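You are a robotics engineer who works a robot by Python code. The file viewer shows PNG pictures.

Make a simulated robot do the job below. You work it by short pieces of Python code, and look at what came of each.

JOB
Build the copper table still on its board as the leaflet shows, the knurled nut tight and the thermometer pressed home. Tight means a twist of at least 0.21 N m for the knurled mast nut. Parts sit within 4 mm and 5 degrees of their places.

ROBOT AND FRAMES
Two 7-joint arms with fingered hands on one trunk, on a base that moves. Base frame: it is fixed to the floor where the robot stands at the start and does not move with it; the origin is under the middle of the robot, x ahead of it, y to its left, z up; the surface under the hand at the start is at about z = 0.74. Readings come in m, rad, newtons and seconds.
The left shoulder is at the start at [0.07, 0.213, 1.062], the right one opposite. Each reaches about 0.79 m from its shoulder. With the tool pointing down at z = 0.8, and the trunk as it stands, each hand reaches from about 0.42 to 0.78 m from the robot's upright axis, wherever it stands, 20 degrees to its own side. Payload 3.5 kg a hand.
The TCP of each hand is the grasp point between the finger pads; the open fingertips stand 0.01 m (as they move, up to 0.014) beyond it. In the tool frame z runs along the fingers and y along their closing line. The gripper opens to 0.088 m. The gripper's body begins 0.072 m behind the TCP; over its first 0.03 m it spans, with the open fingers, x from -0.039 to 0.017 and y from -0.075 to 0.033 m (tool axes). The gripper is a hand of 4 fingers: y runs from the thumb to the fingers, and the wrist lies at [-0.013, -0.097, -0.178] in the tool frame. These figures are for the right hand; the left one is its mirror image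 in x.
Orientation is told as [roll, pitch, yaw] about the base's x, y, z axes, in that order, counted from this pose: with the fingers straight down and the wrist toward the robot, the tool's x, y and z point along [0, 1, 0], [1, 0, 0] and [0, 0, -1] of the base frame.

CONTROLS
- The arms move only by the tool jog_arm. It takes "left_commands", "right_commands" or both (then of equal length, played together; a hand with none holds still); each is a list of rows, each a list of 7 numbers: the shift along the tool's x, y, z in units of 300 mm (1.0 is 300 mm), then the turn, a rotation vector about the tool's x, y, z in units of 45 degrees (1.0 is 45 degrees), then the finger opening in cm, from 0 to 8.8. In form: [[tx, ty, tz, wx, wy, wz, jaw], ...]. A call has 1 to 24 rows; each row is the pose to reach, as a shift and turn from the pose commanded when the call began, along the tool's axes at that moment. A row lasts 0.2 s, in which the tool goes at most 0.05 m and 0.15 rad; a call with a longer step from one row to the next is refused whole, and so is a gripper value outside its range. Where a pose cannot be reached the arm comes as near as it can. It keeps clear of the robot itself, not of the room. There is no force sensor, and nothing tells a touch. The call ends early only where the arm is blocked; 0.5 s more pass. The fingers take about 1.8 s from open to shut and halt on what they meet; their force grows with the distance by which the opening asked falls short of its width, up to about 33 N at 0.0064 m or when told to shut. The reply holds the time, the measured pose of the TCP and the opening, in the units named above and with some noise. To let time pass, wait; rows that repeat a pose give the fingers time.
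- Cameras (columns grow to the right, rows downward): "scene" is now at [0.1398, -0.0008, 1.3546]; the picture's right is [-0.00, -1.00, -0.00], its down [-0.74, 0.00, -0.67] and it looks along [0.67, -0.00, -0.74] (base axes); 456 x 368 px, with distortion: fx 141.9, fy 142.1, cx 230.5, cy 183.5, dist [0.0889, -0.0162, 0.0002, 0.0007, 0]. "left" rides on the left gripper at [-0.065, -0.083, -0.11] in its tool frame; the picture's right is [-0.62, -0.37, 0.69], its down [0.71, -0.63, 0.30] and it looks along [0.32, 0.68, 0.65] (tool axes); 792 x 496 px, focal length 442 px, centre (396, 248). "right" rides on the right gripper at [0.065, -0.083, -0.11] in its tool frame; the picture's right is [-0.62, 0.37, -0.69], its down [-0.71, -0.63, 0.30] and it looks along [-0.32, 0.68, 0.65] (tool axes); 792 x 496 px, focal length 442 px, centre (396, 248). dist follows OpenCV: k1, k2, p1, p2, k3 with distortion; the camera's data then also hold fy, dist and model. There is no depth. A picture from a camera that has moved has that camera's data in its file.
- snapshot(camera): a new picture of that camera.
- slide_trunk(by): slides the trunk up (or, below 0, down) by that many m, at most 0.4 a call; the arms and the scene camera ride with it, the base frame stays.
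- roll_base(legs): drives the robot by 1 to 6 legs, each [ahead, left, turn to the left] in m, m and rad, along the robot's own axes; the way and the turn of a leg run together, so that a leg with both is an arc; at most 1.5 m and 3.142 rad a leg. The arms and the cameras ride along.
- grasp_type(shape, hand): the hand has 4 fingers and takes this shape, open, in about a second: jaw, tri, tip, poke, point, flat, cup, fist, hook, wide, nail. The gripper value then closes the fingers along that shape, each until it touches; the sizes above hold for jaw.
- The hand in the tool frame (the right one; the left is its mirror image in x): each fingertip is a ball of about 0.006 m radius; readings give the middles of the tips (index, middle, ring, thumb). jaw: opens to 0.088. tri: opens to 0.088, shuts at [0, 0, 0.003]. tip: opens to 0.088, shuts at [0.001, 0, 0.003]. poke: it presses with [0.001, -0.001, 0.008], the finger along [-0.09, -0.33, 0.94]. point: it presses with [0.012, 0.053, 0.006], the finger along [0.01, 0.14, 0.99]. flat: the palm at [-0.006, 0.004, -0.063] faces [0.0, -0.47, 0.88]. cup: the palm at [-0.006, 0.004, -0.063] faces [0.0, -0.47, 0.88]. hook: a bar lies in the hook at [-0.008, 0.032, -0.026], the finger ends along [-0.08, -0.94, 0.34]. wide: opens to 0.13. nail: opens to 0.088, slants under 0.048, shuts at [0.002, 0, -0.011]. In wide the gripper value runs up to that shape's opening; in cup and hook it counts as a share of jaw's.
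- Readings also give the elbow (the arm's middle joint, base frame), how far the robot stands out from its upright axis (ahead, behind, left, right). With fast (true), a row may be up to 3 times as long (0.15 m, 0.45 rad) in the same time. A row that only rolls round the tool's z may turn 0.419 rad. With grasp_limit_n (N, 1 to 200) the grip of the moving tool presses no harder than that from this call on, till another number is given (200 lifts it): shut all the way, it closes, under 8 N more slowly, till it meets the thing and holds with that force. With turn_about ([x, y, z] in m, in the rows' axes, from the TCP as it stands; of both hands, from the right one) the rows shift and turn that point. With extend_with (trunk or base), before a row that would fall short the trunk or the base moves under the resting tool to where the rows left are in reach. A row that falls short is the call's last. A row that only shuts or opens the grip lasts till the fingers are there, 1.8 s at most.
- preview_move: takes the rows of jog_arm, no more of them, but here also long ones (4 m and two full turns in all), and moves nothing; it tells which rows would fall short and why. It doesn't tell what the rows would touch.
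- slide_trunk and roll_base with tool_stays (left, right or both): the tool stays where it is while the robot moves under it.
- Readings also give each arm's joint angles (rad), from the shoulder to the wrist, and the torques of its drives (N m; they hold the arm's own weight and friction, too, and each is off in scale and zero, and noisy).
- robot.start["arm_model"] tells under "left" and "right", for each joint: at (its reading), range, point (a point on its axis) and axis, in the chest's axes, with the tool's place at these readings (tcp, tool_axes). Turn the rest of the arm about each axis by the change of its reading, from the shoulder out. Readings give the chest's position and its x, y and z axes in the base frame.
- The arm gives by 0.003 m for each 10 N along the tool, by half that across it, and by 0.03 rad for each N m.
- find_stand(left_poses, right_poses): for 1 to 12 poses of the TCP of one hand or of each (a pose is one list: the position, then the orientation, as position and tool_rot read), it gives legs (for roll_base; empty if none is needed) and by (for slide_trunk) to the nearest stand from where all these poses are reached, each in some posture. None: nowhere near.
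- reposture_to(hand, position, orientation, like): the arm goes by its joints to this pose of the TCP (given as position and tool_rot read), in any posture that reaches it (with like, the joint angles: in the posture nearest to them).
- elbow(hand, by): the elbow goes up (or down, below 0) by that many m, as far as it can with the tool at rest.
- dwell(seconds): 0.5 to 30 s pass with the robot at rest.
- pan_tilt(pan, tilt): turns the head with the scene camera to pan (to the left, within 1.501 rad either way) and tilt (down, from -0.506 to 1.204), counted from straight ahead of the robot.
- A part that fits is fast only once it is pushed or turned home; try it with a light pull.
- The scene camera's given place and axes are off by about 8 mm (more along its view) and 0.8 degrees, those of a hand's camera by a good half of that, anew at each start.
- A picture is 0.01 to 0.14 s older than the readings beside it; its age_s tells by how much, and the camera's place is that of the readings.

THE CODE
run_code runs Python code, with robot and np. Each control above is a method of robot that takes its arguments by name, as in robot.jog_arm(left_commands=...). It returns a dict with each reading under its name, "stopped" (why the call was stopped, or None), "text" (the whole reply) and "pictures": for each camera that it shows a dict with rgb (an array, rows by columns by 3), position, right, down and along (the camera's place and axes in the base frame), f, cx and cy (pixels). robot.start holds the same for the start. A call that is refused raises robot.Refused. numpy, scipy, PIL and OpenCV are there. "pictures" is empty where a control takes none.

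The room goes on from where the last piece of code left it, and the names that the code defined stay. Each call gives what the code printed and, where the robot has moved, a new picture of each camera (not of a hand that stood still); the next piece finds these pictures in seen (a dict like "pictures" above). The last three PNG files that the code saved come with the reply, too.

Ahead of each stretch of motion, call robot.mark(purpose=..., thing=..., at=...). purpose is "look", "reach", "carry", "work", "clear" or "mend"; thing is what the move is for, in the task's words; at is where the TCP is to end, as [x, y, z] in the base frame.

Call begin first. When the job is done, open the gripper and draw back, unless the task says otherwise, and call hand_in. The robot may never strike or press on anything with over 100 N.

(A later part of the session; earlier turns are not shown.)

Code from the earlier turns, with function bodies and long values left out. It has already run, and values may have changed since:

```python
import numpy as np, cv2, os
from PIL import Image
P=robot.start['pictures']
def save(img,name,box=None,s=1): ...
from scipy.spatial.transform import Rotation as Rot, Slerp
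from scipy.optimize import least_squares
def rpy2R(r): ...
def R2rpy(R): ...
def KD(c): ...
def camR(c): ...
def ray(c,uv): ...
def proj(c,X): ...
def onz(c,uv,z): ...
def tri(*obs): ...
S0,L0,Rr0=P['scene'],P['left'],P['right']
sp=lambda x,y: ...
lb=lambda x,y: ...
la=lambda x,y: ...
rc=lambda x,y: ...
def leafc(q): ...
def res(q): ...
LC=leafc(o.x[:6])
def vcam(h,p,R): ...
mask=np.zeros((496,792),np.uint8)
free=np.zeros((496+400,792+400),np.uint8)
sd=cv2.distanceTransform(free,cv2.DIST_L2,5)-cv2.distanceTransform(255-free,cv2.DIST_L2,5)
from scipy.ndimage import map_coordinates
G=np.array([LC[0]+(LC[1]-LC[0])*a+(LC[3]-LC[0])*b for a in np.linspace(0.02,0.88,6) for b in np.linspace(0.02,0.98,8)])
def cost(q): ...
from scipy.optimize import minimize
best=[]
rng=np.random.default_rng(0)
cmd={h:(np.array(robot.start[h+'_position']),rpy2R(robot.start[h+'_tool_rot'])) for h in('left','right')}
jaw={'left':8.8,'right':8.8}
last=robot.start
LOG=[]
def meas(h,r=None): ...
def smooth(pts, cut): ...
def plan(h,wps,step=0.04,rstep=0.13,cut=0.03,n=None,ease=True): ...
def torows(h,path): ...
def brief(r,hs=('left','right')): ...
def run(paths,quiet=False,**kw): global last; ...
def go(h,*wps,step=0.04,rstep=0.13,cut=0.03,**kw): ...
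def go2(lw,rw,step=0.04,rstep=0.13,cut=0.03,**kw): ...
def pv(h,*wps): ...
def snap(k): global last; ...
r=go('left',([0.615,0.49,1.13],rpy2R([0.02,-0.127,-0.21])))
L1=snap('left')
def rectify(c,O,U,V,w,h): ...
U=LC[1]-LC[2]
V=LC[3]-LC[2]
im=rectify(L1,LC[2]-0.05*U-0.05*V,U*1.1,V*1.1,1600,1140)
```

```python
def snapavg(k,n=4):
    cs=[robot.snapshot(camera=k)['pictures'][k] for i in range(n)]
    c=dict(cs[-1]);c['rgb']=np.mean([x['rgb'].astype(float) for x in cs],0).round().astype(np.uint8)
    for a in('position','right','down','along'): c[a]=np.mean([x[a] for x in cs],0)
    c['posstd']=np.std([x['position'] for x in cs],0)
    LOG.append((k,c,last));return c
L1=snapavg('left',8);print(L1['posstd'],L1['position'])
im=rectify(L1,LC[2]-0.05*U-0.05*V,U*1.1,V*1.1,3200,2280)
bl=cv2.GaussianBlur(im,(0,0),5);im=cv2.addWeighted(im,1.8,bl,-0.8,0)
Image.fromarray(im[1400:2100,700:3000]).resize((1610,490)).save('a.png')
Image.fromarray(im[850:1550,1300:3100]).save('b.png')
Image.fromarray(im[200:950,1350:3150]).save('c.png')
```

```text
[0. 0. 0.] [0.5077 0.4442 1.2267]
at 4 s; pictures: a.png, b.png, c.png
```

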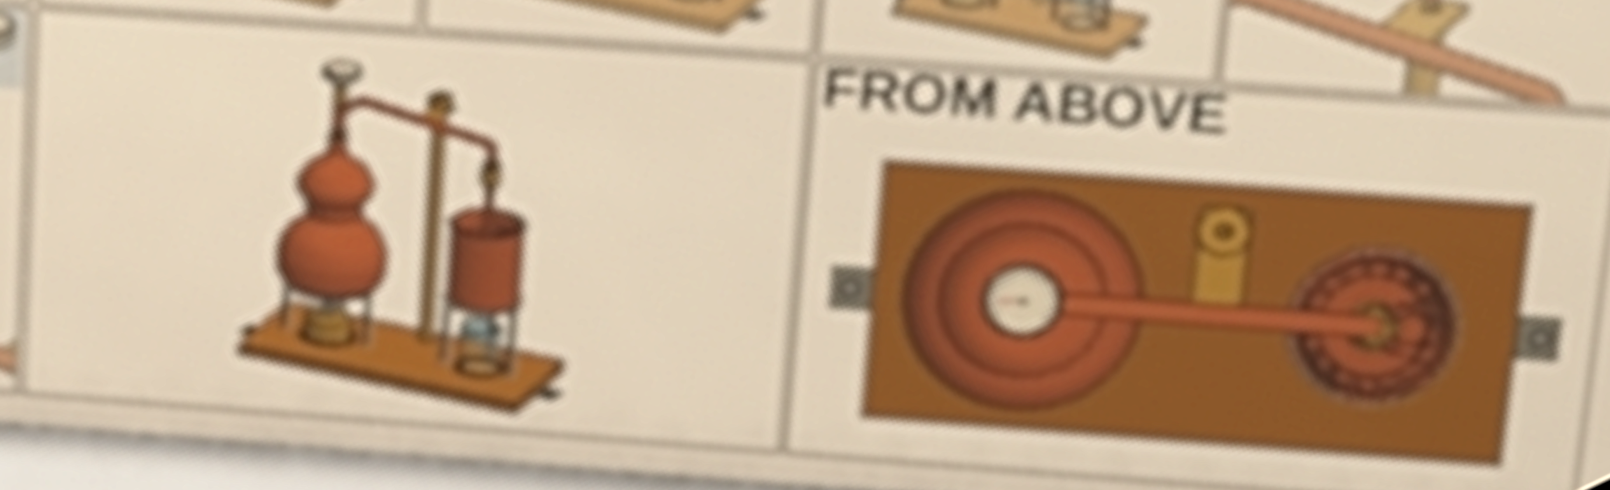

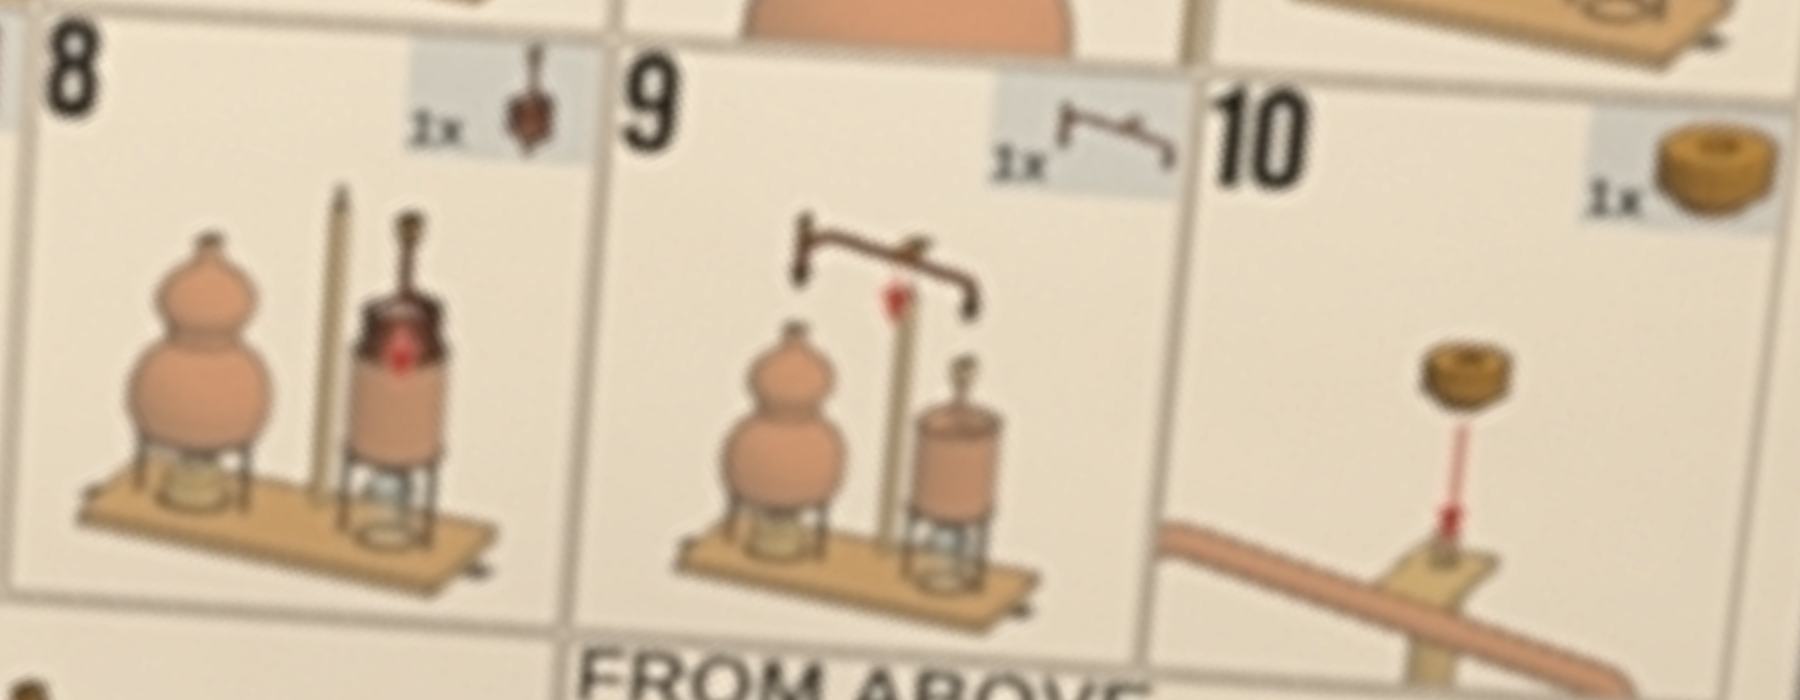

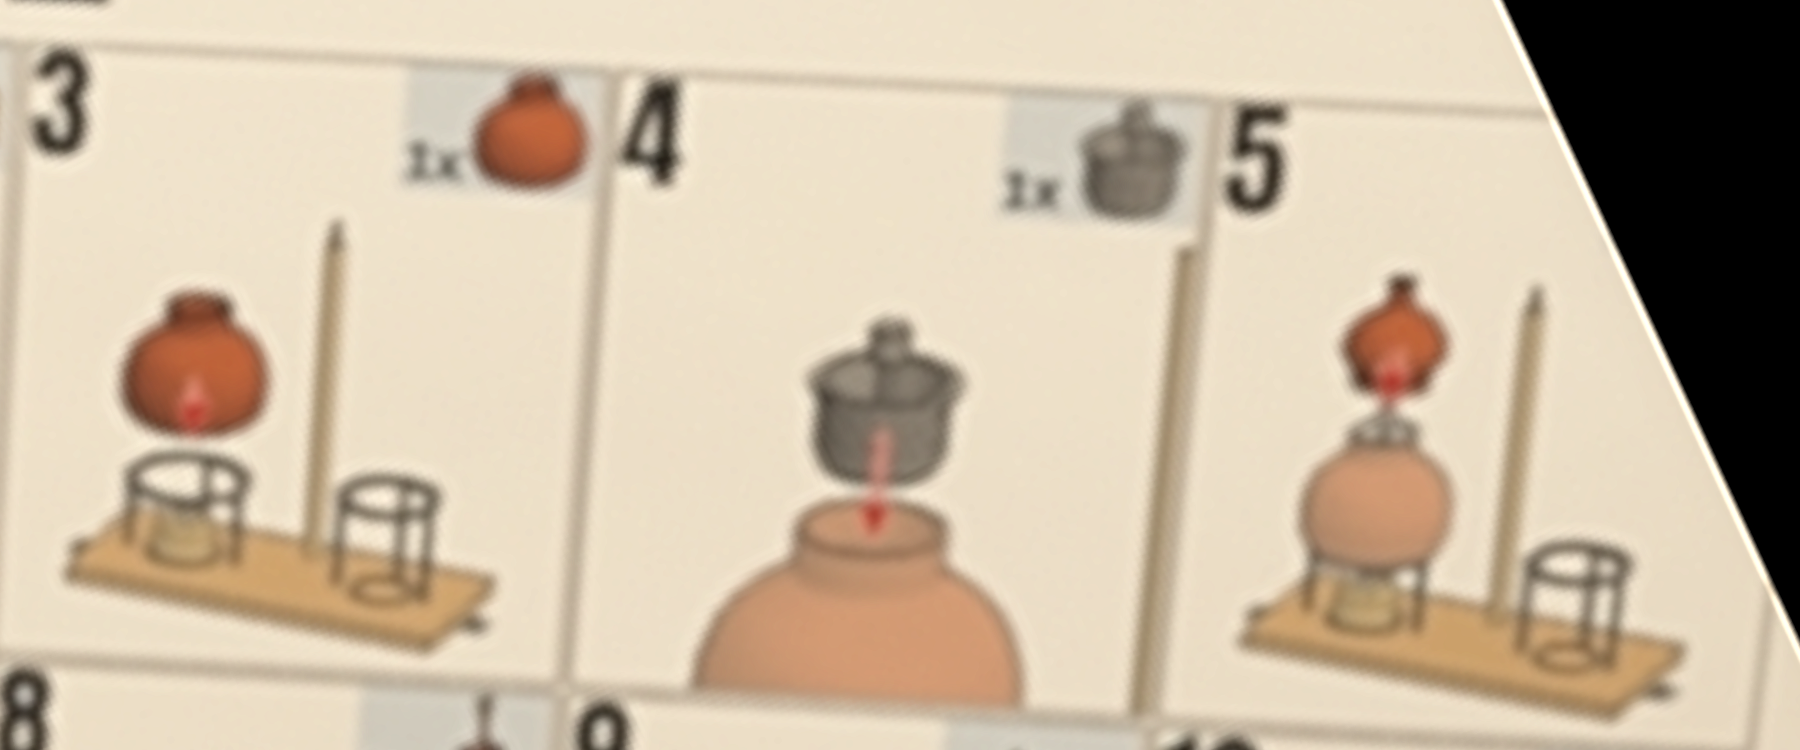

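```python
AM=robot.start['arm_model']
def chest(r=None):
    r=r or last
    M=np.array(r['chest axes']).T;u,s,vt=np.linalg.svd(M)
    return np.array(r['chest position']),u@vt
def fk(h,q,ch=None,full=False):
    m=AM[h];R=np.eye(3);t=np.zeros(3);pts=[];axs=[]
    for i in range(7):
        a=np.array(m['axis'][i]);a=a/np.linalg.norm(a);p=np.array(m['point'][i])
        pts.append(R@p+t);axs.append(R@a)
        Ri=Rot.from_rotvec(a*(q[i]-m['at'][i])).as_matrix();t=R@(p-Ri@p)+t;R=R@Ri
    cp,cR=ch or chest()
    p=cp+cR@(R@np.array(m['tcp'])+t);Rt=cR@R@np.array(m['tool_axes']).T
    if full: return p,Rt,np.array([cp+cR@x for x in pts]),np.array([cR@x for x in axs])
    return p,Rt
def jac(h,q,ch=None):
    p,Rt,pts,axs=fk(h,q,ch,True)
    return np.vstack([np.cross(axs,p-pts).T,axs.T])
def ik(h,p,R,q0=None,ch=None,wreg=0.003):
    lo,hi=np.array(AM[h]['range']).T;q0=np.array(last[h+'_joint angles'] if q0 is None else q0)
    def f(q):
        a,b=fk(h,q,ch)
        return np.r_[(a-p),0.3*Rot.from_matrix(b@R.T).as_rotvec(),wreg*(q-q0)*0.3,0.01*np.maximum(0,0.2-np.minimum(q-lo,hi-q))]
    o=least_squares(f,np.clip(q0,lo+.02,hi-.02),bounds=(lo+.01,hi-.01),max_nfev=60)
    return o.x,np.linalg.norm(o.fun[:6]),np.minimum(o.x-lo,hi-o.x).min()
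for h in('left','right'):
    p,R=fk(h,last[h+'_joint angles']);print(h,p-meas(h)[0],Rot.from_matrix(R@meas(h)[1].T).as_rotvec())
T=[('right','lamp',[0.712,-0.049,0.79],1.0),('right','lampP',[0.57,0.09,0.805],0.5),('right','pot',[0.52,-0.32,0.86],0.3),('right','potP',[0.57,0.09,0.93],0.5),
('right','basket',[0.87,-0.37,0.80],0),('right','basketP',[0.57,0.09,0.96],0.4),('left','helm',[0.57,0.35,0.83],-0.3),('left','helmP',[0.57,0.09,1.02],-0.5),
('left','glass',[0.68,0.08,0.79],-1.0),('left','glassP',[0.57,-0.09,0.80],-0.5),('right','can',[0.73,-0.41,0.83],0),('right','canP',[0.57,-0.09,0.93],0.5),('left','coil',[0.82,0.08,0.9],-0.5),('left','coilP',[0.57,-0.09,1.0],-0.5),
('right','pipe',[0.82,-0.09,0.82],0),('right','pipeP',[0.57,0,1.04],0),('right','nut',[0.71,-0.23,0.75],0.3),('right','nutP',[0.62,0,1.05],0.5),('right','thermo',[0.82,-0.225,0.785],0),('right','thermoP',[0.57,0.09,1.1],0.3)]
for bx,bz in((0,0),(0.12,0),(0.12,-0.08),(0.17,0)):
    ch=(np.array([bx,0,1.0624+bz]),np.eye(3));print('base',bx,bz)
    for h,n,p,y in T:
        q,e,m=ik(h,np.array(p),rpy2R([0,0,y]),robot.start[h+'_joint angles'],ch)
        print('  ',n,round(e,3),round(m,2),q.round(2))
save(P['left']['rgb'],'a.png',(570,270,792,496),5)
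```

```text
left [-0.0033  0.0002  0.0024] [ 0.0012 -0.0023 -0.0016]
right [-0.0033  0.0005  0.0016] [-0.0011 -0.0008  0.0007]
base 0 0
   lamp 0.02 0.16 [ 1.49 -0.07  0.55  0.2  -0.   -0.9  -1.08]
   lampP 0.0 0.14 [ 2.05 -0.26  0.59  1.34  0.32 -0.05 -0.27]
   pot 0.0 0.33 [ 2.23 -0.07 -0.81  1.81 -1.    0.11 -0.37]
   potP 0.0 0.14 [ 2.36 -0.26  0.57  1.37  0.24 -0.31 -0.15]
   basket 0.123 0.16 [ 1.52  0.25  0.2   0.2  -0.   -0.52 -0.31]
   basketP 0.0 0.13 [ 2.41 -0.27  0.61  1.34  0.34 -0.38 -0.08]
   helm 0.0 0.72 [ 2.25  0.87  0.41  1.58  0.33 -0.16 -1.1 ]
   helmP 0.0 0.51 [ 2.46  0.36  0.8   1.57  0.62 -0.38 -0.69]
   glass 0.0 0.49 [ 1.64  0.09  0.69  0.57  0.16 -0.76 -1.27]
   glassP 0.0 0.24 [ 1.95 -0.16  0.78  1.31  0.5   0.01 -0.44]
   can 0.012 0.16 [ 1.57  0.38  0.27  0.2  -0.   -0.76 -0.46]
   canP 0.0 0.18 [ 2.52 -0.22 -0.1   1.69 -0.47 -0.17 -0.14]
   coil 0.074 0.16 [ 1.67 -0.09  0.29  0.2   0.   -0.76 -0.47]
   coilP 0.0 0.29 [ 2.32 -0.12  0.93  1.23  0.68 -0.39 -0.46]
   pipe 0.067 0.16 [ 1.55 -0.18 -0.15  0.2  -0.   -0.62  0.24]
   pipeP 0.0 0.15 [ 2.67 -0.25  0.44  1.44  0.34 -0.56  0.24]
   nut 0.0 0.46 [ 1.59  0.06 -0.45  0.53 -0.6  -0.28  0.19]
   nutP 0.0 0.16 [ 2.48 -0.24  0.09  1.13 -0.35 -0.65  0.08]
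   thermo 0.064 0.16 [ 1.5   0.04  0.03  0.2  -0.   -0.56 -0.04]
   thermoP 0.0 0.07 [ 2.59 -0.33  0.54  1.06  0.32 -0.8   0.01]
base 0.12 0
   lamp 0.0 0.18 [ 1.99 -0.22 -0.23  1.25 -0.76 -0.15 -0.47]
   lampP 0.0 0.15 [ 2.23 -0.25  0.76  1.85  0.47  0.25 -0.03]
   pot 0.0 0.21 [ 2.4  -0.   -0.91  2.3  -1.07  0.15 -0.84]
   potP 0.0 0.16 [ 2.66 -0.24  0.72  1.88  0.26 -0.09  0.08]
   basket 0.021 0.16 [ 1.52  0.3   0.24  0.2  -0.   -0.68 -0.38]
   basketP 0.0 0.16 [ 2.74 -0.25  0.76  1.85  0.32 -0.19  0.18]
   helm 0.0 0.2 [ 2.77  1.22  0.1   2.07  0.55  0.06 -1.23]
   helmP 0.0 0.26 [ 2.71  0.54  0.86  2.1   0.7  -0.24 -0.46]
   glass 0.0 0.79 [ 1.96  0.39  0.66  1.54  0.17 -0.23 -1.24]
   glassP 0.0 0.24 [ 2.11 -0.16  0.87  1.83  0.62  0.29 -0.12]
   can 0.0 0.53 [ 2.    0.13 -0.77  1.26 -0.77 -0.01  0.09]
   canP 0.0 0.13 [ 2.83 -0.22  0.02  2.21 -0.41  0.03 -0.23]
   coil 0.0 0.48 [ 1.94  0.07  0.69  0.81  0.44 -0.52 -0.85]
   coilP 0.0 0.41 [ 2.53  0.01  1.1   1.78  0.74 -0.21 -0.16]
   pipe 0.0 0.16 [ 1.93 -0.25 -0.03  0.94  0.04 -0.35  0.23]
   pipeP 0.0 0.15 [ 2.82  0.01  0.91  1.9   0.78 -0.39  0.26]
   nut 0.0 0.2 [ 1.93 -0.2  -0.59  1.51 -0.71  0.25 -0.04]
   nutP 0.0 0.12 [ 2.85 -0.05  0.46  1.76  0.04 -0.45 -0.1 ]
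   thermo 0.0 0.22 [ 1.79 -0.18 -0.63  0.93 -0.5  -0.14  0.52]
   thermoP 0.0 0.14 [ 2.83 -0.12  0.95  1.58  0.65 -0.59  0.03]
base 0.12 -0.08
   lamp 0.0 0.18 [ 2.17 -0.22 -0.23  1.3  -0.82 -0.26 -0.39]
   lampP 0.0 0.16 [ 2.51 -0.24  0.75  1.89  0.35  0.04  0.05]
   pot 0.0 0.23 [ 2.62 -0.13 -1.    2.29 -1.08 -0.09 -0.7 ]
   potP 0.0 0.15 [ 2.82 -0.18  0.73  1.8   0.23 -0.33  0.07]
   basket 0.016 0.16 [ 1.66  0.3   0.18  0.2  -0.   -0.82 -0.35]
   basketP 0.0 0.15 [ 2.82 -0.14  0.84  1.74  0.41 -0.42  0.09]
   helm 0.0 0.2 [ 2.77  1.36  0.55  2.05  1.01 -0.05 -1.21]
   helmP 0.0 0.2 [ 2.77  0.53  0.99  1.91  0.86 -0.47 -0.54]
   glass 0.0 0.83 [ 2.14  0.43  0.71  1.58  0.27 -0.35 -1.18]
   glassP 0.0 0.32 [ 2.3  -0.08  0.98  1.87  0.67  0.11 -0.1 ]
   can 0.0 0.52 [ 2.16  0.11 -0.82  1.26 -0.83 -0.16  0.11]
   canP 0.01 0.01 [ 2.96 -0.39 -0.22  2.08 -0.76 -0.21 -0.09]
   coil 0.0 0.43 [ 2.05  0.02  0.66  0.69  0.49 -0.72 -0.84]
   coilP 0.0 0.33 [ 2.64  0.02  1.14  1.62  0.81 -0.44 -0.25]
   pipe 0.0 0.15 [ 2.1  -0.25 -0.04  0.98 -0.01 -0.48  0.26]
   pipeP 0.0 0.14 [ 2.83  0.06  1.04  1.67  1.02 -0.56  0.03]
   nut 0.0 0.2 [ 2.14 -0.21 -0.58  1.6  -0.75  0.11 -0.07]
   nutP 0.0 0.01 [ 2.96 -0.37 -0.04  1.51 -0.73 -0.62  0.33]
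   thermo 0.0 0.21 [ 1.96 -0.19 -0.65  0.99 -0.59 -0.24  0.52]
   thermoP 0.025 0.01 [ 2.96 -0.39  0.3   1.17 -0.44 -1.02  0.62]
base 0.17 0
   lamp 0.0 0.18 [ 2.13 -0.22 -0.14  1.56 -0.69 -0.04 -0.61]
   lampP 0.0 0.15 [ 2.25 -0.25  0.87  2.    0.61  0.35  0.1 ]
   pot 0.0 0.04 [ 2.44  0.06 -1.02  2.48 -1.13  0.13 -1.08]
   potP 0.0 0.16 [ 2.77 -0.24  0.82  2.04  0.3  -0.04  0.2 ]
   basket 0.0 0.58 [ 1.72  0.23 -0.53  0.61 -0.6  -0.32  0.29]
   basketP 0.0 0.16 [ 2.81 -0.2   0.9   2.01  0.42 -0.15  0.27]
   helm 0.0 0.3 [ 2.49  1.69  0.75  2.22  1.07  0.18 -1.36]
   helmP 0.0 0.2 [ 2.77  0.62  0.96  2.28  0.79 -0.23 -0.35]
   glass 0.0 0.73 [ 2.04  0.47  0.64  1.78  0.18 -0.08 -1.23]
   glassP 0.0 0.2 [ 2.16 -0.2   0.93  1.99  0.7   0.38  0.05]
   can 0.0 0.49 [ 2.08  0.09 -0.82  1.53 -0.82  0.1  -0.06]
   canP 0.0 0.11 [ 2.83  0.28  0.46  2.41  0.24  0.09 -0.3 ]
   coil 0.0 0.62 [ 2.09  0.21  0.73  1.23  0.45 -0.31 -0.78]
   coilP 0.0 0.36 [ 2.61  0.03  1.17  1.95  0.77 -0.18 -0.01]
   pipe 0.0 0.17 [ 2.11 -0.23  0.08  1.31  0.11 -0.16  0.21]
   pipeP 0.0 0.15 [ 2.82  0.1   1.12  2.05  0.96 -0.37  0.35]
   nut 0.0 0.2 [ 2.01 -0.21 -0.54  1.76 -0.72  0.36 -0.2 ]
   nutP 0.0 0.14 [ 2.82  0.18  0.8   1.94  0.46 -0.37 -0.2 ]
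   thermo 0.0 0.19 [ 1.97 -0.21 -0.47  1.32 -0.4   0.01  0.32]
   thermoP 0.0 0.14 [ 2.82 -0.02  1.18  1.71  0.87 -0.53  0.05]
at 4 s; pictures: a.png
```

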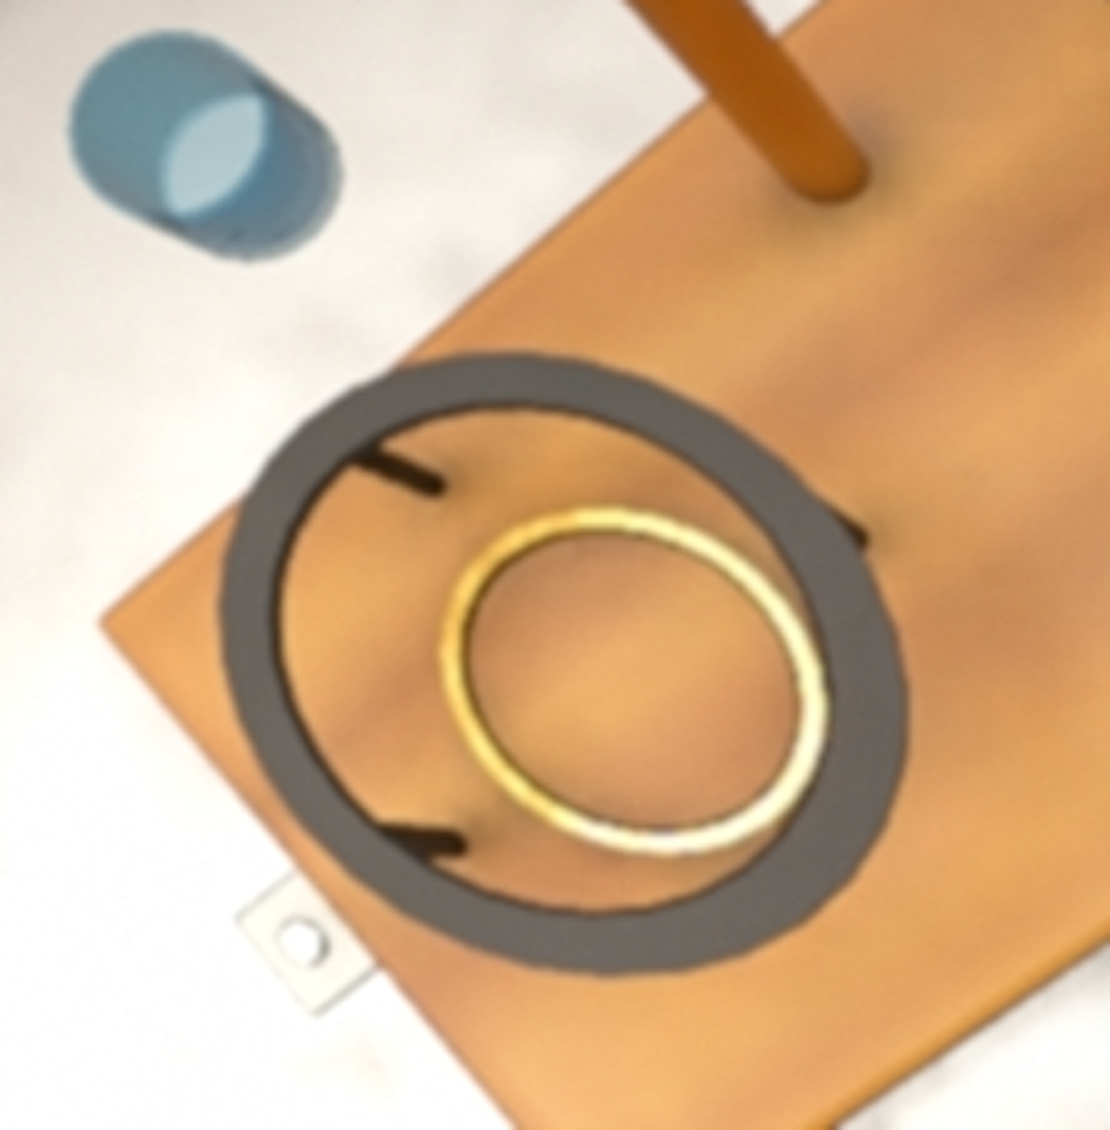

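```python
robot.mark(purpose='reach',thing='lamp',at=[0.593,-0.326,1.168])
def after(r):
    global last
    last=r
    print(r['text'])
def rebase(r,r0):
    # carry the commanded poses along with the chest
    p0,Q0=chest(r0);p1,Q1=chest(r)
    for h in cmd:
        cmd[h]=(p1+Q1@Q0.T@(cmd[h][0]-p0),Q1@Q0.T@cmd[h][1])
r0=last
r=robot.roll_base(legs=[[0.15,0,0]]);after(r);rebase(r,r0);brief(r)
R2=snap('right');L2=snap('left');S2=snap('scene')
```

```text
t: 5.7
left_position: [0.7625, 0.4912, 1.1308]
left_tool_rot: [0.02, -0.126, -0.205]
left_gripper_width: 0.0878
left_shape: jaw
left_fingertips: [[-0.0051, 0.0492, 0.0019], [0.0085, 0.0504, 0.0031], [0.0227, 0.0503, -0.0001], [0.0001, -0.0506, 0.0015]]
left_joint angles: [2.374, 0.599, 0.276, 0.503, 0.457, -1.134, -1.154]
left_joint torques: [13.22, -6.63, 2.14, -4.32, -0.5, 0.22, -0.07]
left_elbow: [0.4096, 0.3727, 1.2197]
right_position: [0.5936, -0.3235, 1.1686]
right_tool_rot: [0.001, 0.001, 0.004]
right_gripper_width: 0.0879
right_shape: jaw
right_fingertips: [[0.0049, 0.0488, 0.0016], [-0.0082, 0.0509, 0.0028], [-0.0226, 0.0503, -0.0002], [0.0003, -0.0498, 0.0006]]
right_joint angles: [2.92, -0.25, -1.023, 1.676, -1.154, -0.639, 0.201]
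right_joint torques: [8.48, -1.92, -2.93, -5.27, 0.03, 0.4, 0.01]
right_elbow: [0.2982, -0.1649, 1.3434]
trunk travel left (down, up): [-0.625, 0.215]
robot x, y, heading: [0.1498, 0.0003, 0.005]
stands out: [0.68, 0.265, 0.577, 0.39]
chest position: [0.1525, 0.0006, 1.0615]
chest axes: [[1.0, 0.0035, -0.0029], [-0.0035, 1.0, -0.0009], [0.0029, 0.0009, 1.0]]
head pan, tilt: [-0.003, 0.827]
t 5.7 stopped None
left [0.7625, 0.4912, 1.1308] [0.02, -0.126, -0.205] w 0.0878 err mm [-1.3 -0.3  1.1] q [2.374, 0.599, 0.276, 0.503, 0.457, -1.134, -1.154] tq [13.22, -6.63, 2.14, -4.32, -0.5, 0.22, -0.07]
right [0.5936, -0.3235, 1.1686] [0.001, 0.001, 0.004] w 0.0879 err mm [-0.9  1.7  0.9] q [2.92, -0.25, -1.023, 1.676, -1.154, -0.639, 0.201] tq [8.48, -1.92, -2.93, -5.27, 0.03, 0.4, 0.01]
at 6 s; pictures: scene, right, left
```

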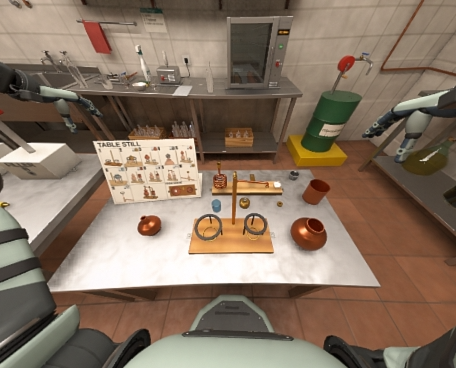

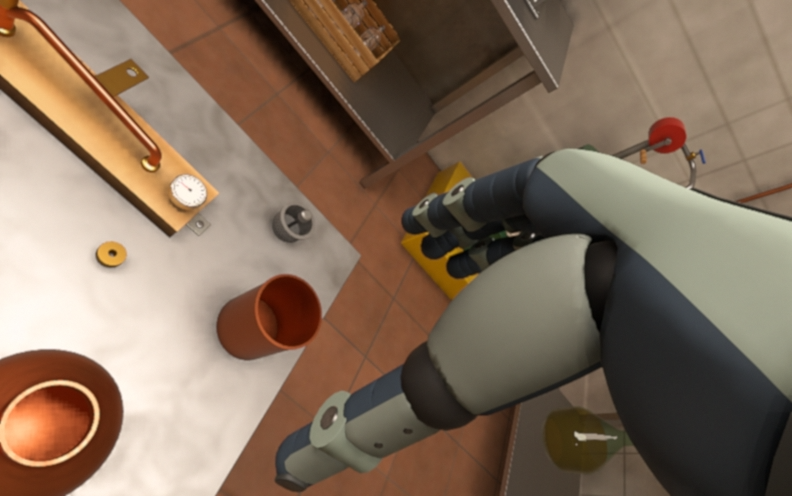

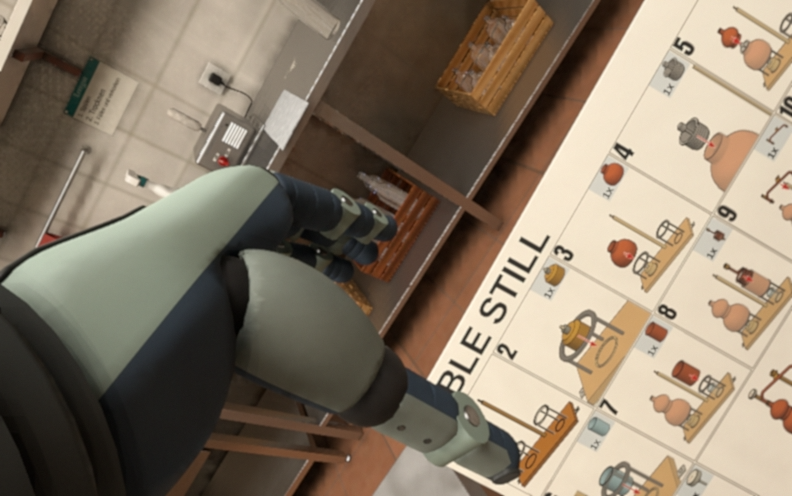

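```python
def crop(c,box,s,name,overlay=None,grid=True):
    img=c['rgb'][max(box[1],0):box[3],max(box[0],0):box[2]];x0,y0=max(box[0],0),max(box[1],0)
    im=cv2.resize(img,None,fx=s,fy=s,interpolation=cv2.INTER_CUBIC)
    if overlay:
        for X in overlay:
            col=(0,255,0)
            if isinstance(X,tuple): X,col=X
            for u in proj(c,X):
                if np.all(np.abs(u)<5000): cv2.circle(im,(int(round((u[0]-x0+.5)*s-.5)),int(round((u[1]-y0+.5)*s-.5))),1 if len(np.atleast_2d(X))>1 else 3,col,-1)
    if grid:
        st=10 if s>=5 else (20 if s>=3 else 50)
        for x in range((x0//st+1)*st,x0+img.shape[1],st):
            X=int((x-x0+.5)*s);cv2.line(im,(X,0),(X,8),(0,255,255),1);cv2.putText(im,str(x),(X-12,20),0,0.4,(0,255,255),1)
        for y in range((y0//st+1)*st,y0+img.shape[0],st):
            Y=int((y-y0+.5)*s);cv2.line(im,(0,Y),(8,Y),(0,255,255),1);cv2.putText(im,str(y),(10,Y+4),0,0.4,(0,255,255),1)
    if name: Image.fromarray(im).save(name)
    return im
def circ(c,r,n=72,a0=0,a1=2*np.pi):
    a=np.linspace(a0,a1,n,endpoint=False);return np.array(c,float)+r*np.c_[np.cos(a),np.sin(a),0*a]
def fitc(c,uvs,z):
    X=np.array([onz(c,u,z) for u in uvs])[:,:2]
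    A=np.c_[2*X,np.ones(len(X))];s=np.linalg.lstsq(A,(X**2).sum(1),rcond=None)[0];r=np.sqrt(s[2]+s[0]**2+s[1]**2)
    return np.array([s[0],s[1],z]),round(float(r),4),round(float(np.std(np.linalg.norm(X-s[:2],axis=1))),4)
f5=lambda pts:[(570+(x+.5)/5-.5,270+(y+.5)/5-.5) for x,y in pts]
for z in(0.755,0.76,0.765): print('brass in',fitc(L0,f5([(467,650),(520,552),(610,531),(740,580),(801,700),(770,795),(670,831),(530,780)]),z),'out',fitc(L0,f5([(442,650),(600,506),(828,700),(670,856)]),z))
for z in(0.81,0.82,0.83,0.84): print('ring in',fitc(L0,f5([(272,620),(345,460),(520,401),(740,490),(828,700),(760,860),(600,913),(380,828)]),z),'out',fitc(L0,f5([(221,610),(500,352),(908,710),(620,975),(330,855),(790,480)]),z))
print('mast foot',onz(L0,f5([(828,172)])[0],0.76))
maskR=np.zeros((496,792),np.uint8)
cv2.fillPoly(maskR,[np.array([(792,220),(640,180),(570,148),(520,162),(410,205),(400,225),(425,255),(460,285),(430,340),(400,368),(330,392),(275,450),(280,490),(370,470),(450,430),(560,390),(605,370),(670,496),(792,496)])],255)
def vis(h,p,r,pts):
    c=vcam(h,p,rpy2R(r));m=mask if h=='left' else maskR;out=[]
    for n,X in pts.items():
        u=proj(c,X)[0];ok=0<=u[0]<792 and 0<=u[1]<496 and (np.array(X)-c['position'])@c['along']>0
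        out.append(f"{n}({u[0]:.0f},{u[1]:.0f}){'' if ok and not m[int(u[1]),int(u[0])] else 'X'}")
    print(p,r,'cam',c['position'].round(2),' '.join(out))
KP=dict(ringL=[0.57,0.09,0.83],brassL=[0.57,0.09,0.76],ringR=[0.57,-0.09,0.84],brassR=[0.57,-0.09,0.76],mast=[0.62,0,1.04],neck=[0.57,0.09,0.94],lamp=[0.712,-0.049,0.79],glass=[0.68,0.08,0.77],helm=[0.57,0.35,0.8],nut=[0.71,-0.23,0.75])
for p,r in[([0.6,0.33,0.95],[0,0,-1.0]),([0.62,0.33,0.95],[0,0,-1.3]),([0.62,0.30,1.0],[0,0,-1.3]),([0.62,0.33,0.92],[0,0,-1.5]),([0.66,0.33,0.92],[-0.3,0,-1.5]),([0.56,0.36,0.95],[0,0,-1.2]),([0.6,0.3,0.95],[0,-0.4,-1.3])]: vis('left',p,r,KP)
for p,r in[([0.66,-0.2,1.0],[0,0,1.0]),([0.62,-0.22,1.0],[0,0,1.0]),([0.68,-0.15,0.95],[0,0,1.1]),([0.70,-0.12,0.92],[0,0,1.2]),([0.712,-0.049,0.85],[0,0,1.1])]: vis('right',p,r,KP)
```

```text
brass in (array([0.5552, 0.1042, 0.755 ]), 0.029, 0.0002) out (array([0.5555, 0.1044, 0.755 ]), 0.0335, 0.0002)
brass in (array([0.5543, 0.1036, 0.76  ]), 0.0288, 0.0002) out (array([0.5547, 0.1038, 0.76  ]), 0.0332, 0.0002)
brass in (array([0.5535, 0.103 , 0.765 ]), 0.0285, 0.0002) out (array([0.5538, 0.1031, 0.765 ]), 0.0328, 0.0002)
ring in (array([0.5586, 0.106 , 0.81  ]), 0.0457, 0.0004) out (array([0.5583, 0.1068, 0.81  ]), 0.0554, 0.0006)
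ring in (array([0.5566, 0.1046, 0.82  ]), 0.0447, 0.0004) out (array([0.5564, 0.1053, 0.82  ]), 0.0543, 0.0005)
ring in (array([0.5547, 0.1031, 0.83  ]), 0.0438, 0.0004) out (array([0.5544, 0.1039, 0.83  ]), 0.0532, 0.0005)
ring in (array([0.5527, 0.1017, 0.84  ]), 0.0429, 0.0004) out (array([0.5525, 0.1024, 0.84  ]), 0.052, 0.0005)
mast foot [0.6045 0.0054 0.76  ]
[0.6, 0.33, 0.95] [0, 0, -1.0] cam [0.5  0.36 1.06] ringL(564,11) brassL(604,69) ringR(532,-147)X brassR(573,-73)X mast(278,-308)X neck(472,-125)X lamp(438,25) glass(479,116) helm(657,416) nut(457,-56)X
[0.62, 0.33, 0.95] [0, 0, -1.3] cam [0.54 0.39 1.06] ringL(497,49) brassL(541,97) ringR(434,-55)X brassR(480,-1)X mast(208,-167)X neck(399,-59)X lamp(380,96) glass(437,162) helm(705,380) nut(379,35)
[0.62, 0.3, 1.0] [0, 0, -1.3] cam [0.54 0.36 1.11] ringL(543,107) brassL(579,146) ringR(472,-6)X brassR(512,41) mast(278,-87)X neck(461,19) lamp(413,133) glass(475,203) helm(762,448) nut(407,66)
[0.62, 0.33, 0.92] [0, 0, -1.5] cam [0.55 0.41 1.03] ringL(424,69) brassL(476,114) ringR(355,-8)X brassR(407,39) mast(114,-108)X neck(310,-31)X lamp(323,139) glass(386,191) helm(682,348) nut(319,88)
[0.66, 0.33, 0.92] [-0.3, 0, -1.5] cam [0.62 0.41 1.04] ringL(454,81) brassL(483,139) ringR(384,4) brassR(417,64) mast(204,-188)X neck(389,-53)X lamp(315,133) glass(379,193) helm(700,359) nut(310,90)
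[0.56, 0.36, 0.95] [0, 0, -1.2] cam [0.47 0.41 1.06] ringL(454,59) brassL(499,102) ringR(416,-54)X brassR(462,-2)X mast(194,-147)X neck(357,-34)X lamp(364,85) glass(407,154) helm(569,367) nut(375,21)
[0.6, 0.3, 0.95] [0, -0.4, -1.3] cam [0.51 0.4  1.02] ringL(579,169) brassL(634,220) ringR(536,79) brassR(584,126) mast(338,4) neck(474,74) lamp(476,209) glass(520,277) helm(810,617)X nut(491,156)
[0.66, -0.2, 1.0] [0, 0, 1.0] cam [ 0.56 -0.23  1.11] ringL(127,-42)X brassL(102,20) ringR(59,160) brassR(36,212) mast(369,-194)X neck(185,-186)X lamp(261,210) glass(233,88) helm(175,-189)X nut(208,439)
[0.62, -0.22, 1.0] [0, 0, 1.0] cam [ 0.52 -0.25  1.11] ringL(188,-24)X brassL(158,30) ringR(146,158) brassR(111,205) mast(432,-140)X neck(255,-147)X lamp(302,204) glass(273,93) helm(217,-166)X nut(260,412)
[0.68, -0.15, 0.95] [0, 0, 1.1] cam [ 0.58 -0.19  1.06] ringL(144,-54)X brassL(113,19) ringR(17,174) brassR(-3,236)X mast(472,-297)X neck(222,-235)X lamp(275,245) glass(256,105) helm(221,-188)X nut(183,535)X
[0.7, -0.12, 0.92] [0, 0, 1.2] cam [ 0.61 -0.17  1.03] ringL(155,-74)X brassL(119,9) ringR(-55,156)X brassR(-60,234)X mast(571,-467)X neck(248,-291)X lamp(272,268) glass(267,112) helm(259,-182)X nut(123,621)X
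[0.712, -0.049, 0.85] [0, 0, 1.1] cam [ 0.62 -0.09  0.96] ringL(40,-185)X brassL(13,-29)X ringR(-586,391)X brassR(-329,422)X mast(-3581,6972)X neck(155,-838)X lamp(287,355) glass(255,114) helm(204,-316)X nut(108,986)X
at 6 s; pictures: none, as the robot has not moved
```

```python
KP.update(ringL=[0.555,0.104,0.83],brassL=[0.555,0.104,0.76],ringR=[0.555,-0.08,0.84],brassR=[0.555,-0.08,0.76],mast=[0.605,0.005,1.04],neck=[0.555,0.104,0.94])
for p,r in[([0.6,0.33,0.98],[0,-0.45,-1.3]),([0.58,0.33,0.98],[0,-0.4,-1.2]),([0.58,0.31,0.98],[0,-0.35,-1.2])]:
    vis('left',p,r,KP);print(ik('left',np.array(p),rpy2R(r)))
for p,r in[([0.61,-0.21,1.02],[0,0,1.2]),([0.61,-0.2,1.02],[0,-0.1,1.1]),([0.60,-0.2,1.02],[0,-0.15,1.2]),([0.712,-0.049,0.8],[0,0,1.2]),([0.712,-0.049,0.8],[0,0,1.4])]:
    vis('right',p,r,KP);print(ik('right',np.array(p),rpy2R(r)))
pv('left',([0.58,0.33,0.98],rpy2R([0,-0.4,-1.2])))
pv('right',([0.61,-0.2,1.02],rpy2R([0,-0.1,1.15])),([0.712,-0.049,0.86],rpy2R([0,0,1.2])),([0.712,-0.049,0.8],));
```

```text
[0.6, 0.33, 0.98] [0, -0.45, -1.3] cam [0.5  0.43 1.04] ringL(628,179) brassL(681,230) ringR(577,92) brassR(623,137) mast(396,20) neck(530,87) lamp(505,220) glass(549,284) helm(817,564)X nut(517,171)
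(array([ 2.773 ,  1.2456,  0.287 ,  1.6077,  0.3861, -1.1385, -1.905 ]), np.float64(1.6394507485009256e-05), np.float64(0.19404145237287862))
[0.58, 0.33, 0.98] [0, -0.4, -1.2] cam [0.48 0.42 1.05] ringL(619,169) brassL(671,218) ringR(579,67) brassR(625,114) mast(391,-6)X neck(522,76) lamp(502,195) glass(540,263) helm(742,553)X nut(519,140)
(array([ 2.7706,  1.4347,  0.5915,  1.7137,  0.8918, -0.9314, -2.0715]), np.float64(1.6380349240361005e-05), np.float64(0.19648750894181655))
[0.58, 0.31, 0.98] [0, -0.35, -1.2] cam [0.48 0.39 1.05] ringL(612,174) brassL(663,222) ringR(568,62) brassR(614,110) mast(372,-12)X neck(513,80) lamp(489,193) glass(529,266) helm(747,588)X nut(505,134)
(array([ 2.7711,  1.4015,  0.5932,  1.7887,  0.8488, -0.8701, -1.9846]), np.float64(1.5679722467558394e-05), np.float64(0.19597277234924615))
[0.61, -0.21, 1.02] [0, 0, 1.2] cam [ 0.52 -0.26  1.13] ringL(246,26) brassL(214,70) ringR(174,173) brassR(138,214) mast(452,-44)X neck(314,-65)X lamp(323,254) glass(314,151) helm(303,-63)X nut(249,451)
(array([ 2.6748, -0.0021, -0.5924,  1.7272, -1.2704, -0.621 , -0.7462]), np.float64(3.983761299069727e-06), np.float64(0.1956487205930295))
[0.61, -0.2, 1.02] [0, -0.1, 1.1] cam [ 0.51 -0.25  1.12] ringL(182,37) brassL(150,84) ringR(122,202) brassR(82,248) mast(401,-39)X neck(250,-61)X lamp(288,269) glass(266,162) helm(231,-62)X nut(231,483)
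(array([ 2.6996, -0.0113, -0.6155,  1.8277, -1.2697, -0.4925, -0.7446]), np.float64(4.683483607179994e-06), np.float64(0.1963704171837548))
[0.6, -0.2, 1.02] [0, -0.15, 1.2] cam [ 0.5  -0.27  1.12] ringL(213,76) brassL(178,118) ringR(146,222) brassR(101,266) mast(424,13) neck(284,-8)X lamp(297,299) glass(281,195) helm(262,-7)X nut(226,517)X
(array([ 2.7123,  0.0761, -0.5729,  1.8317, -1.2707, -0.5573, -0.8369]), np.float64(4.905816212198735e-06), np.float64(0.1954015365696835))
[0.712, -0.049, 0.8] [0, 0, 1.2] cam [ 0.62 -0.1   0.91] ringL(118,-395)X brassL(67,-165)X ringR(-1537,-317)X brassR(-494,231)X mast(-668,1851)X neck(383,-1580)X lamp(362,335) glass(329,74) helm(304,-340)X nut(76,1236)X
(array([ 2.0395, -0.2169, -0.2594,  1.3351, -0.9038, -0.1875, -0.6376]), np.float64(5.826602739158482e-06), np.float64(0.18451798875221276))
[0.712, -0.049, 0.8] [0, 0, 1.4] cam [ 0.63 -0.12  0.91] ringL(254,-285)X brassL(180,-118)X ringR(-720,-429)X brassR(-336,93)X mast(-1834,3478)X neck(531,-913)X lamp(362,335) glass(370,102) helm(400,-218)X nut(-164,1365)X
(array([ 1.9406, -0.213 , -0.3636,  1.1369, -1.0998, -0.273 , -0.6554]), np.float64(4.420558558682702e-06), np.float64(0.18838942021651822))
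every row is in reach
left fingertips at the last pose, as now bent (base frame): [[0.591, 0.286, 0.998], [0.605, 0.29, 0.998], [0.617, 0.296, 1.0], [0.563, 0.373, 0.961]]
every row is in reach
right fingertips at the last pose, as now bent (base frame): [[0.722, 0.0, 0.799], [0.735, -0.004, 0.798], [0.748, -0.009, 0.801], [0.691, -0.094, 0.8]]
at 6 s; pictures: scene
```

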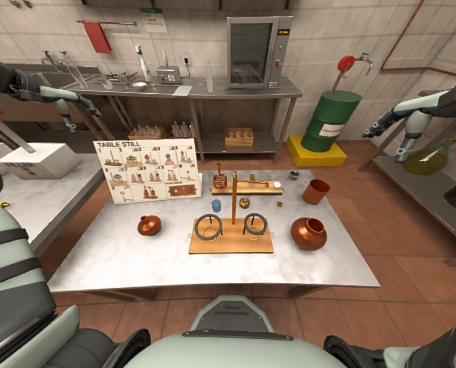

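```python
robot.mark(purpose='reach',thing='lamp',at=[0.61,-0.2,1.02])
r=go2([([0.58,0.31,0.98],rpy2R([0,-0.35,-1.2]))],[([0.61,-0.2,1.02],rpy2R([0,-0.1,1.15]),5.0)])
R3=snap('right');L3=snap('left');S3=snap('scene')
crop(R3,(0,0,440,496),2.5,'a.png');crop(L3,(340,0,792,330),3,'b.png');
```

```text
t 8.9 stopped None
left [0.5783, 0.3112, 0.9814] [0.0, -0.351, -1.198] w 0.0878 err mm [-1.7  1.2  1.4] q [2.803, 1.407, 0.569, 1.792, 0.86, -0.873, -1.99] tq [6.93, -11.06, 6.2, -1.44, -0.8, -0.37, 0.0]
right [0.6063, -0.1964, 1.0219] [-0.001, -0.096, 1.15] w 0.0524 err mm [-3.7  3.6  1.9] q [2.714, 0.007, -0.588, 1.829, -1.258, -0.531, -0.775] tq [11.48, -1.63, -1.65, -4.53, -0.85, 0.24, 0.03]
at 9 s; pictures: scene, right, left, a.png, b.png
```

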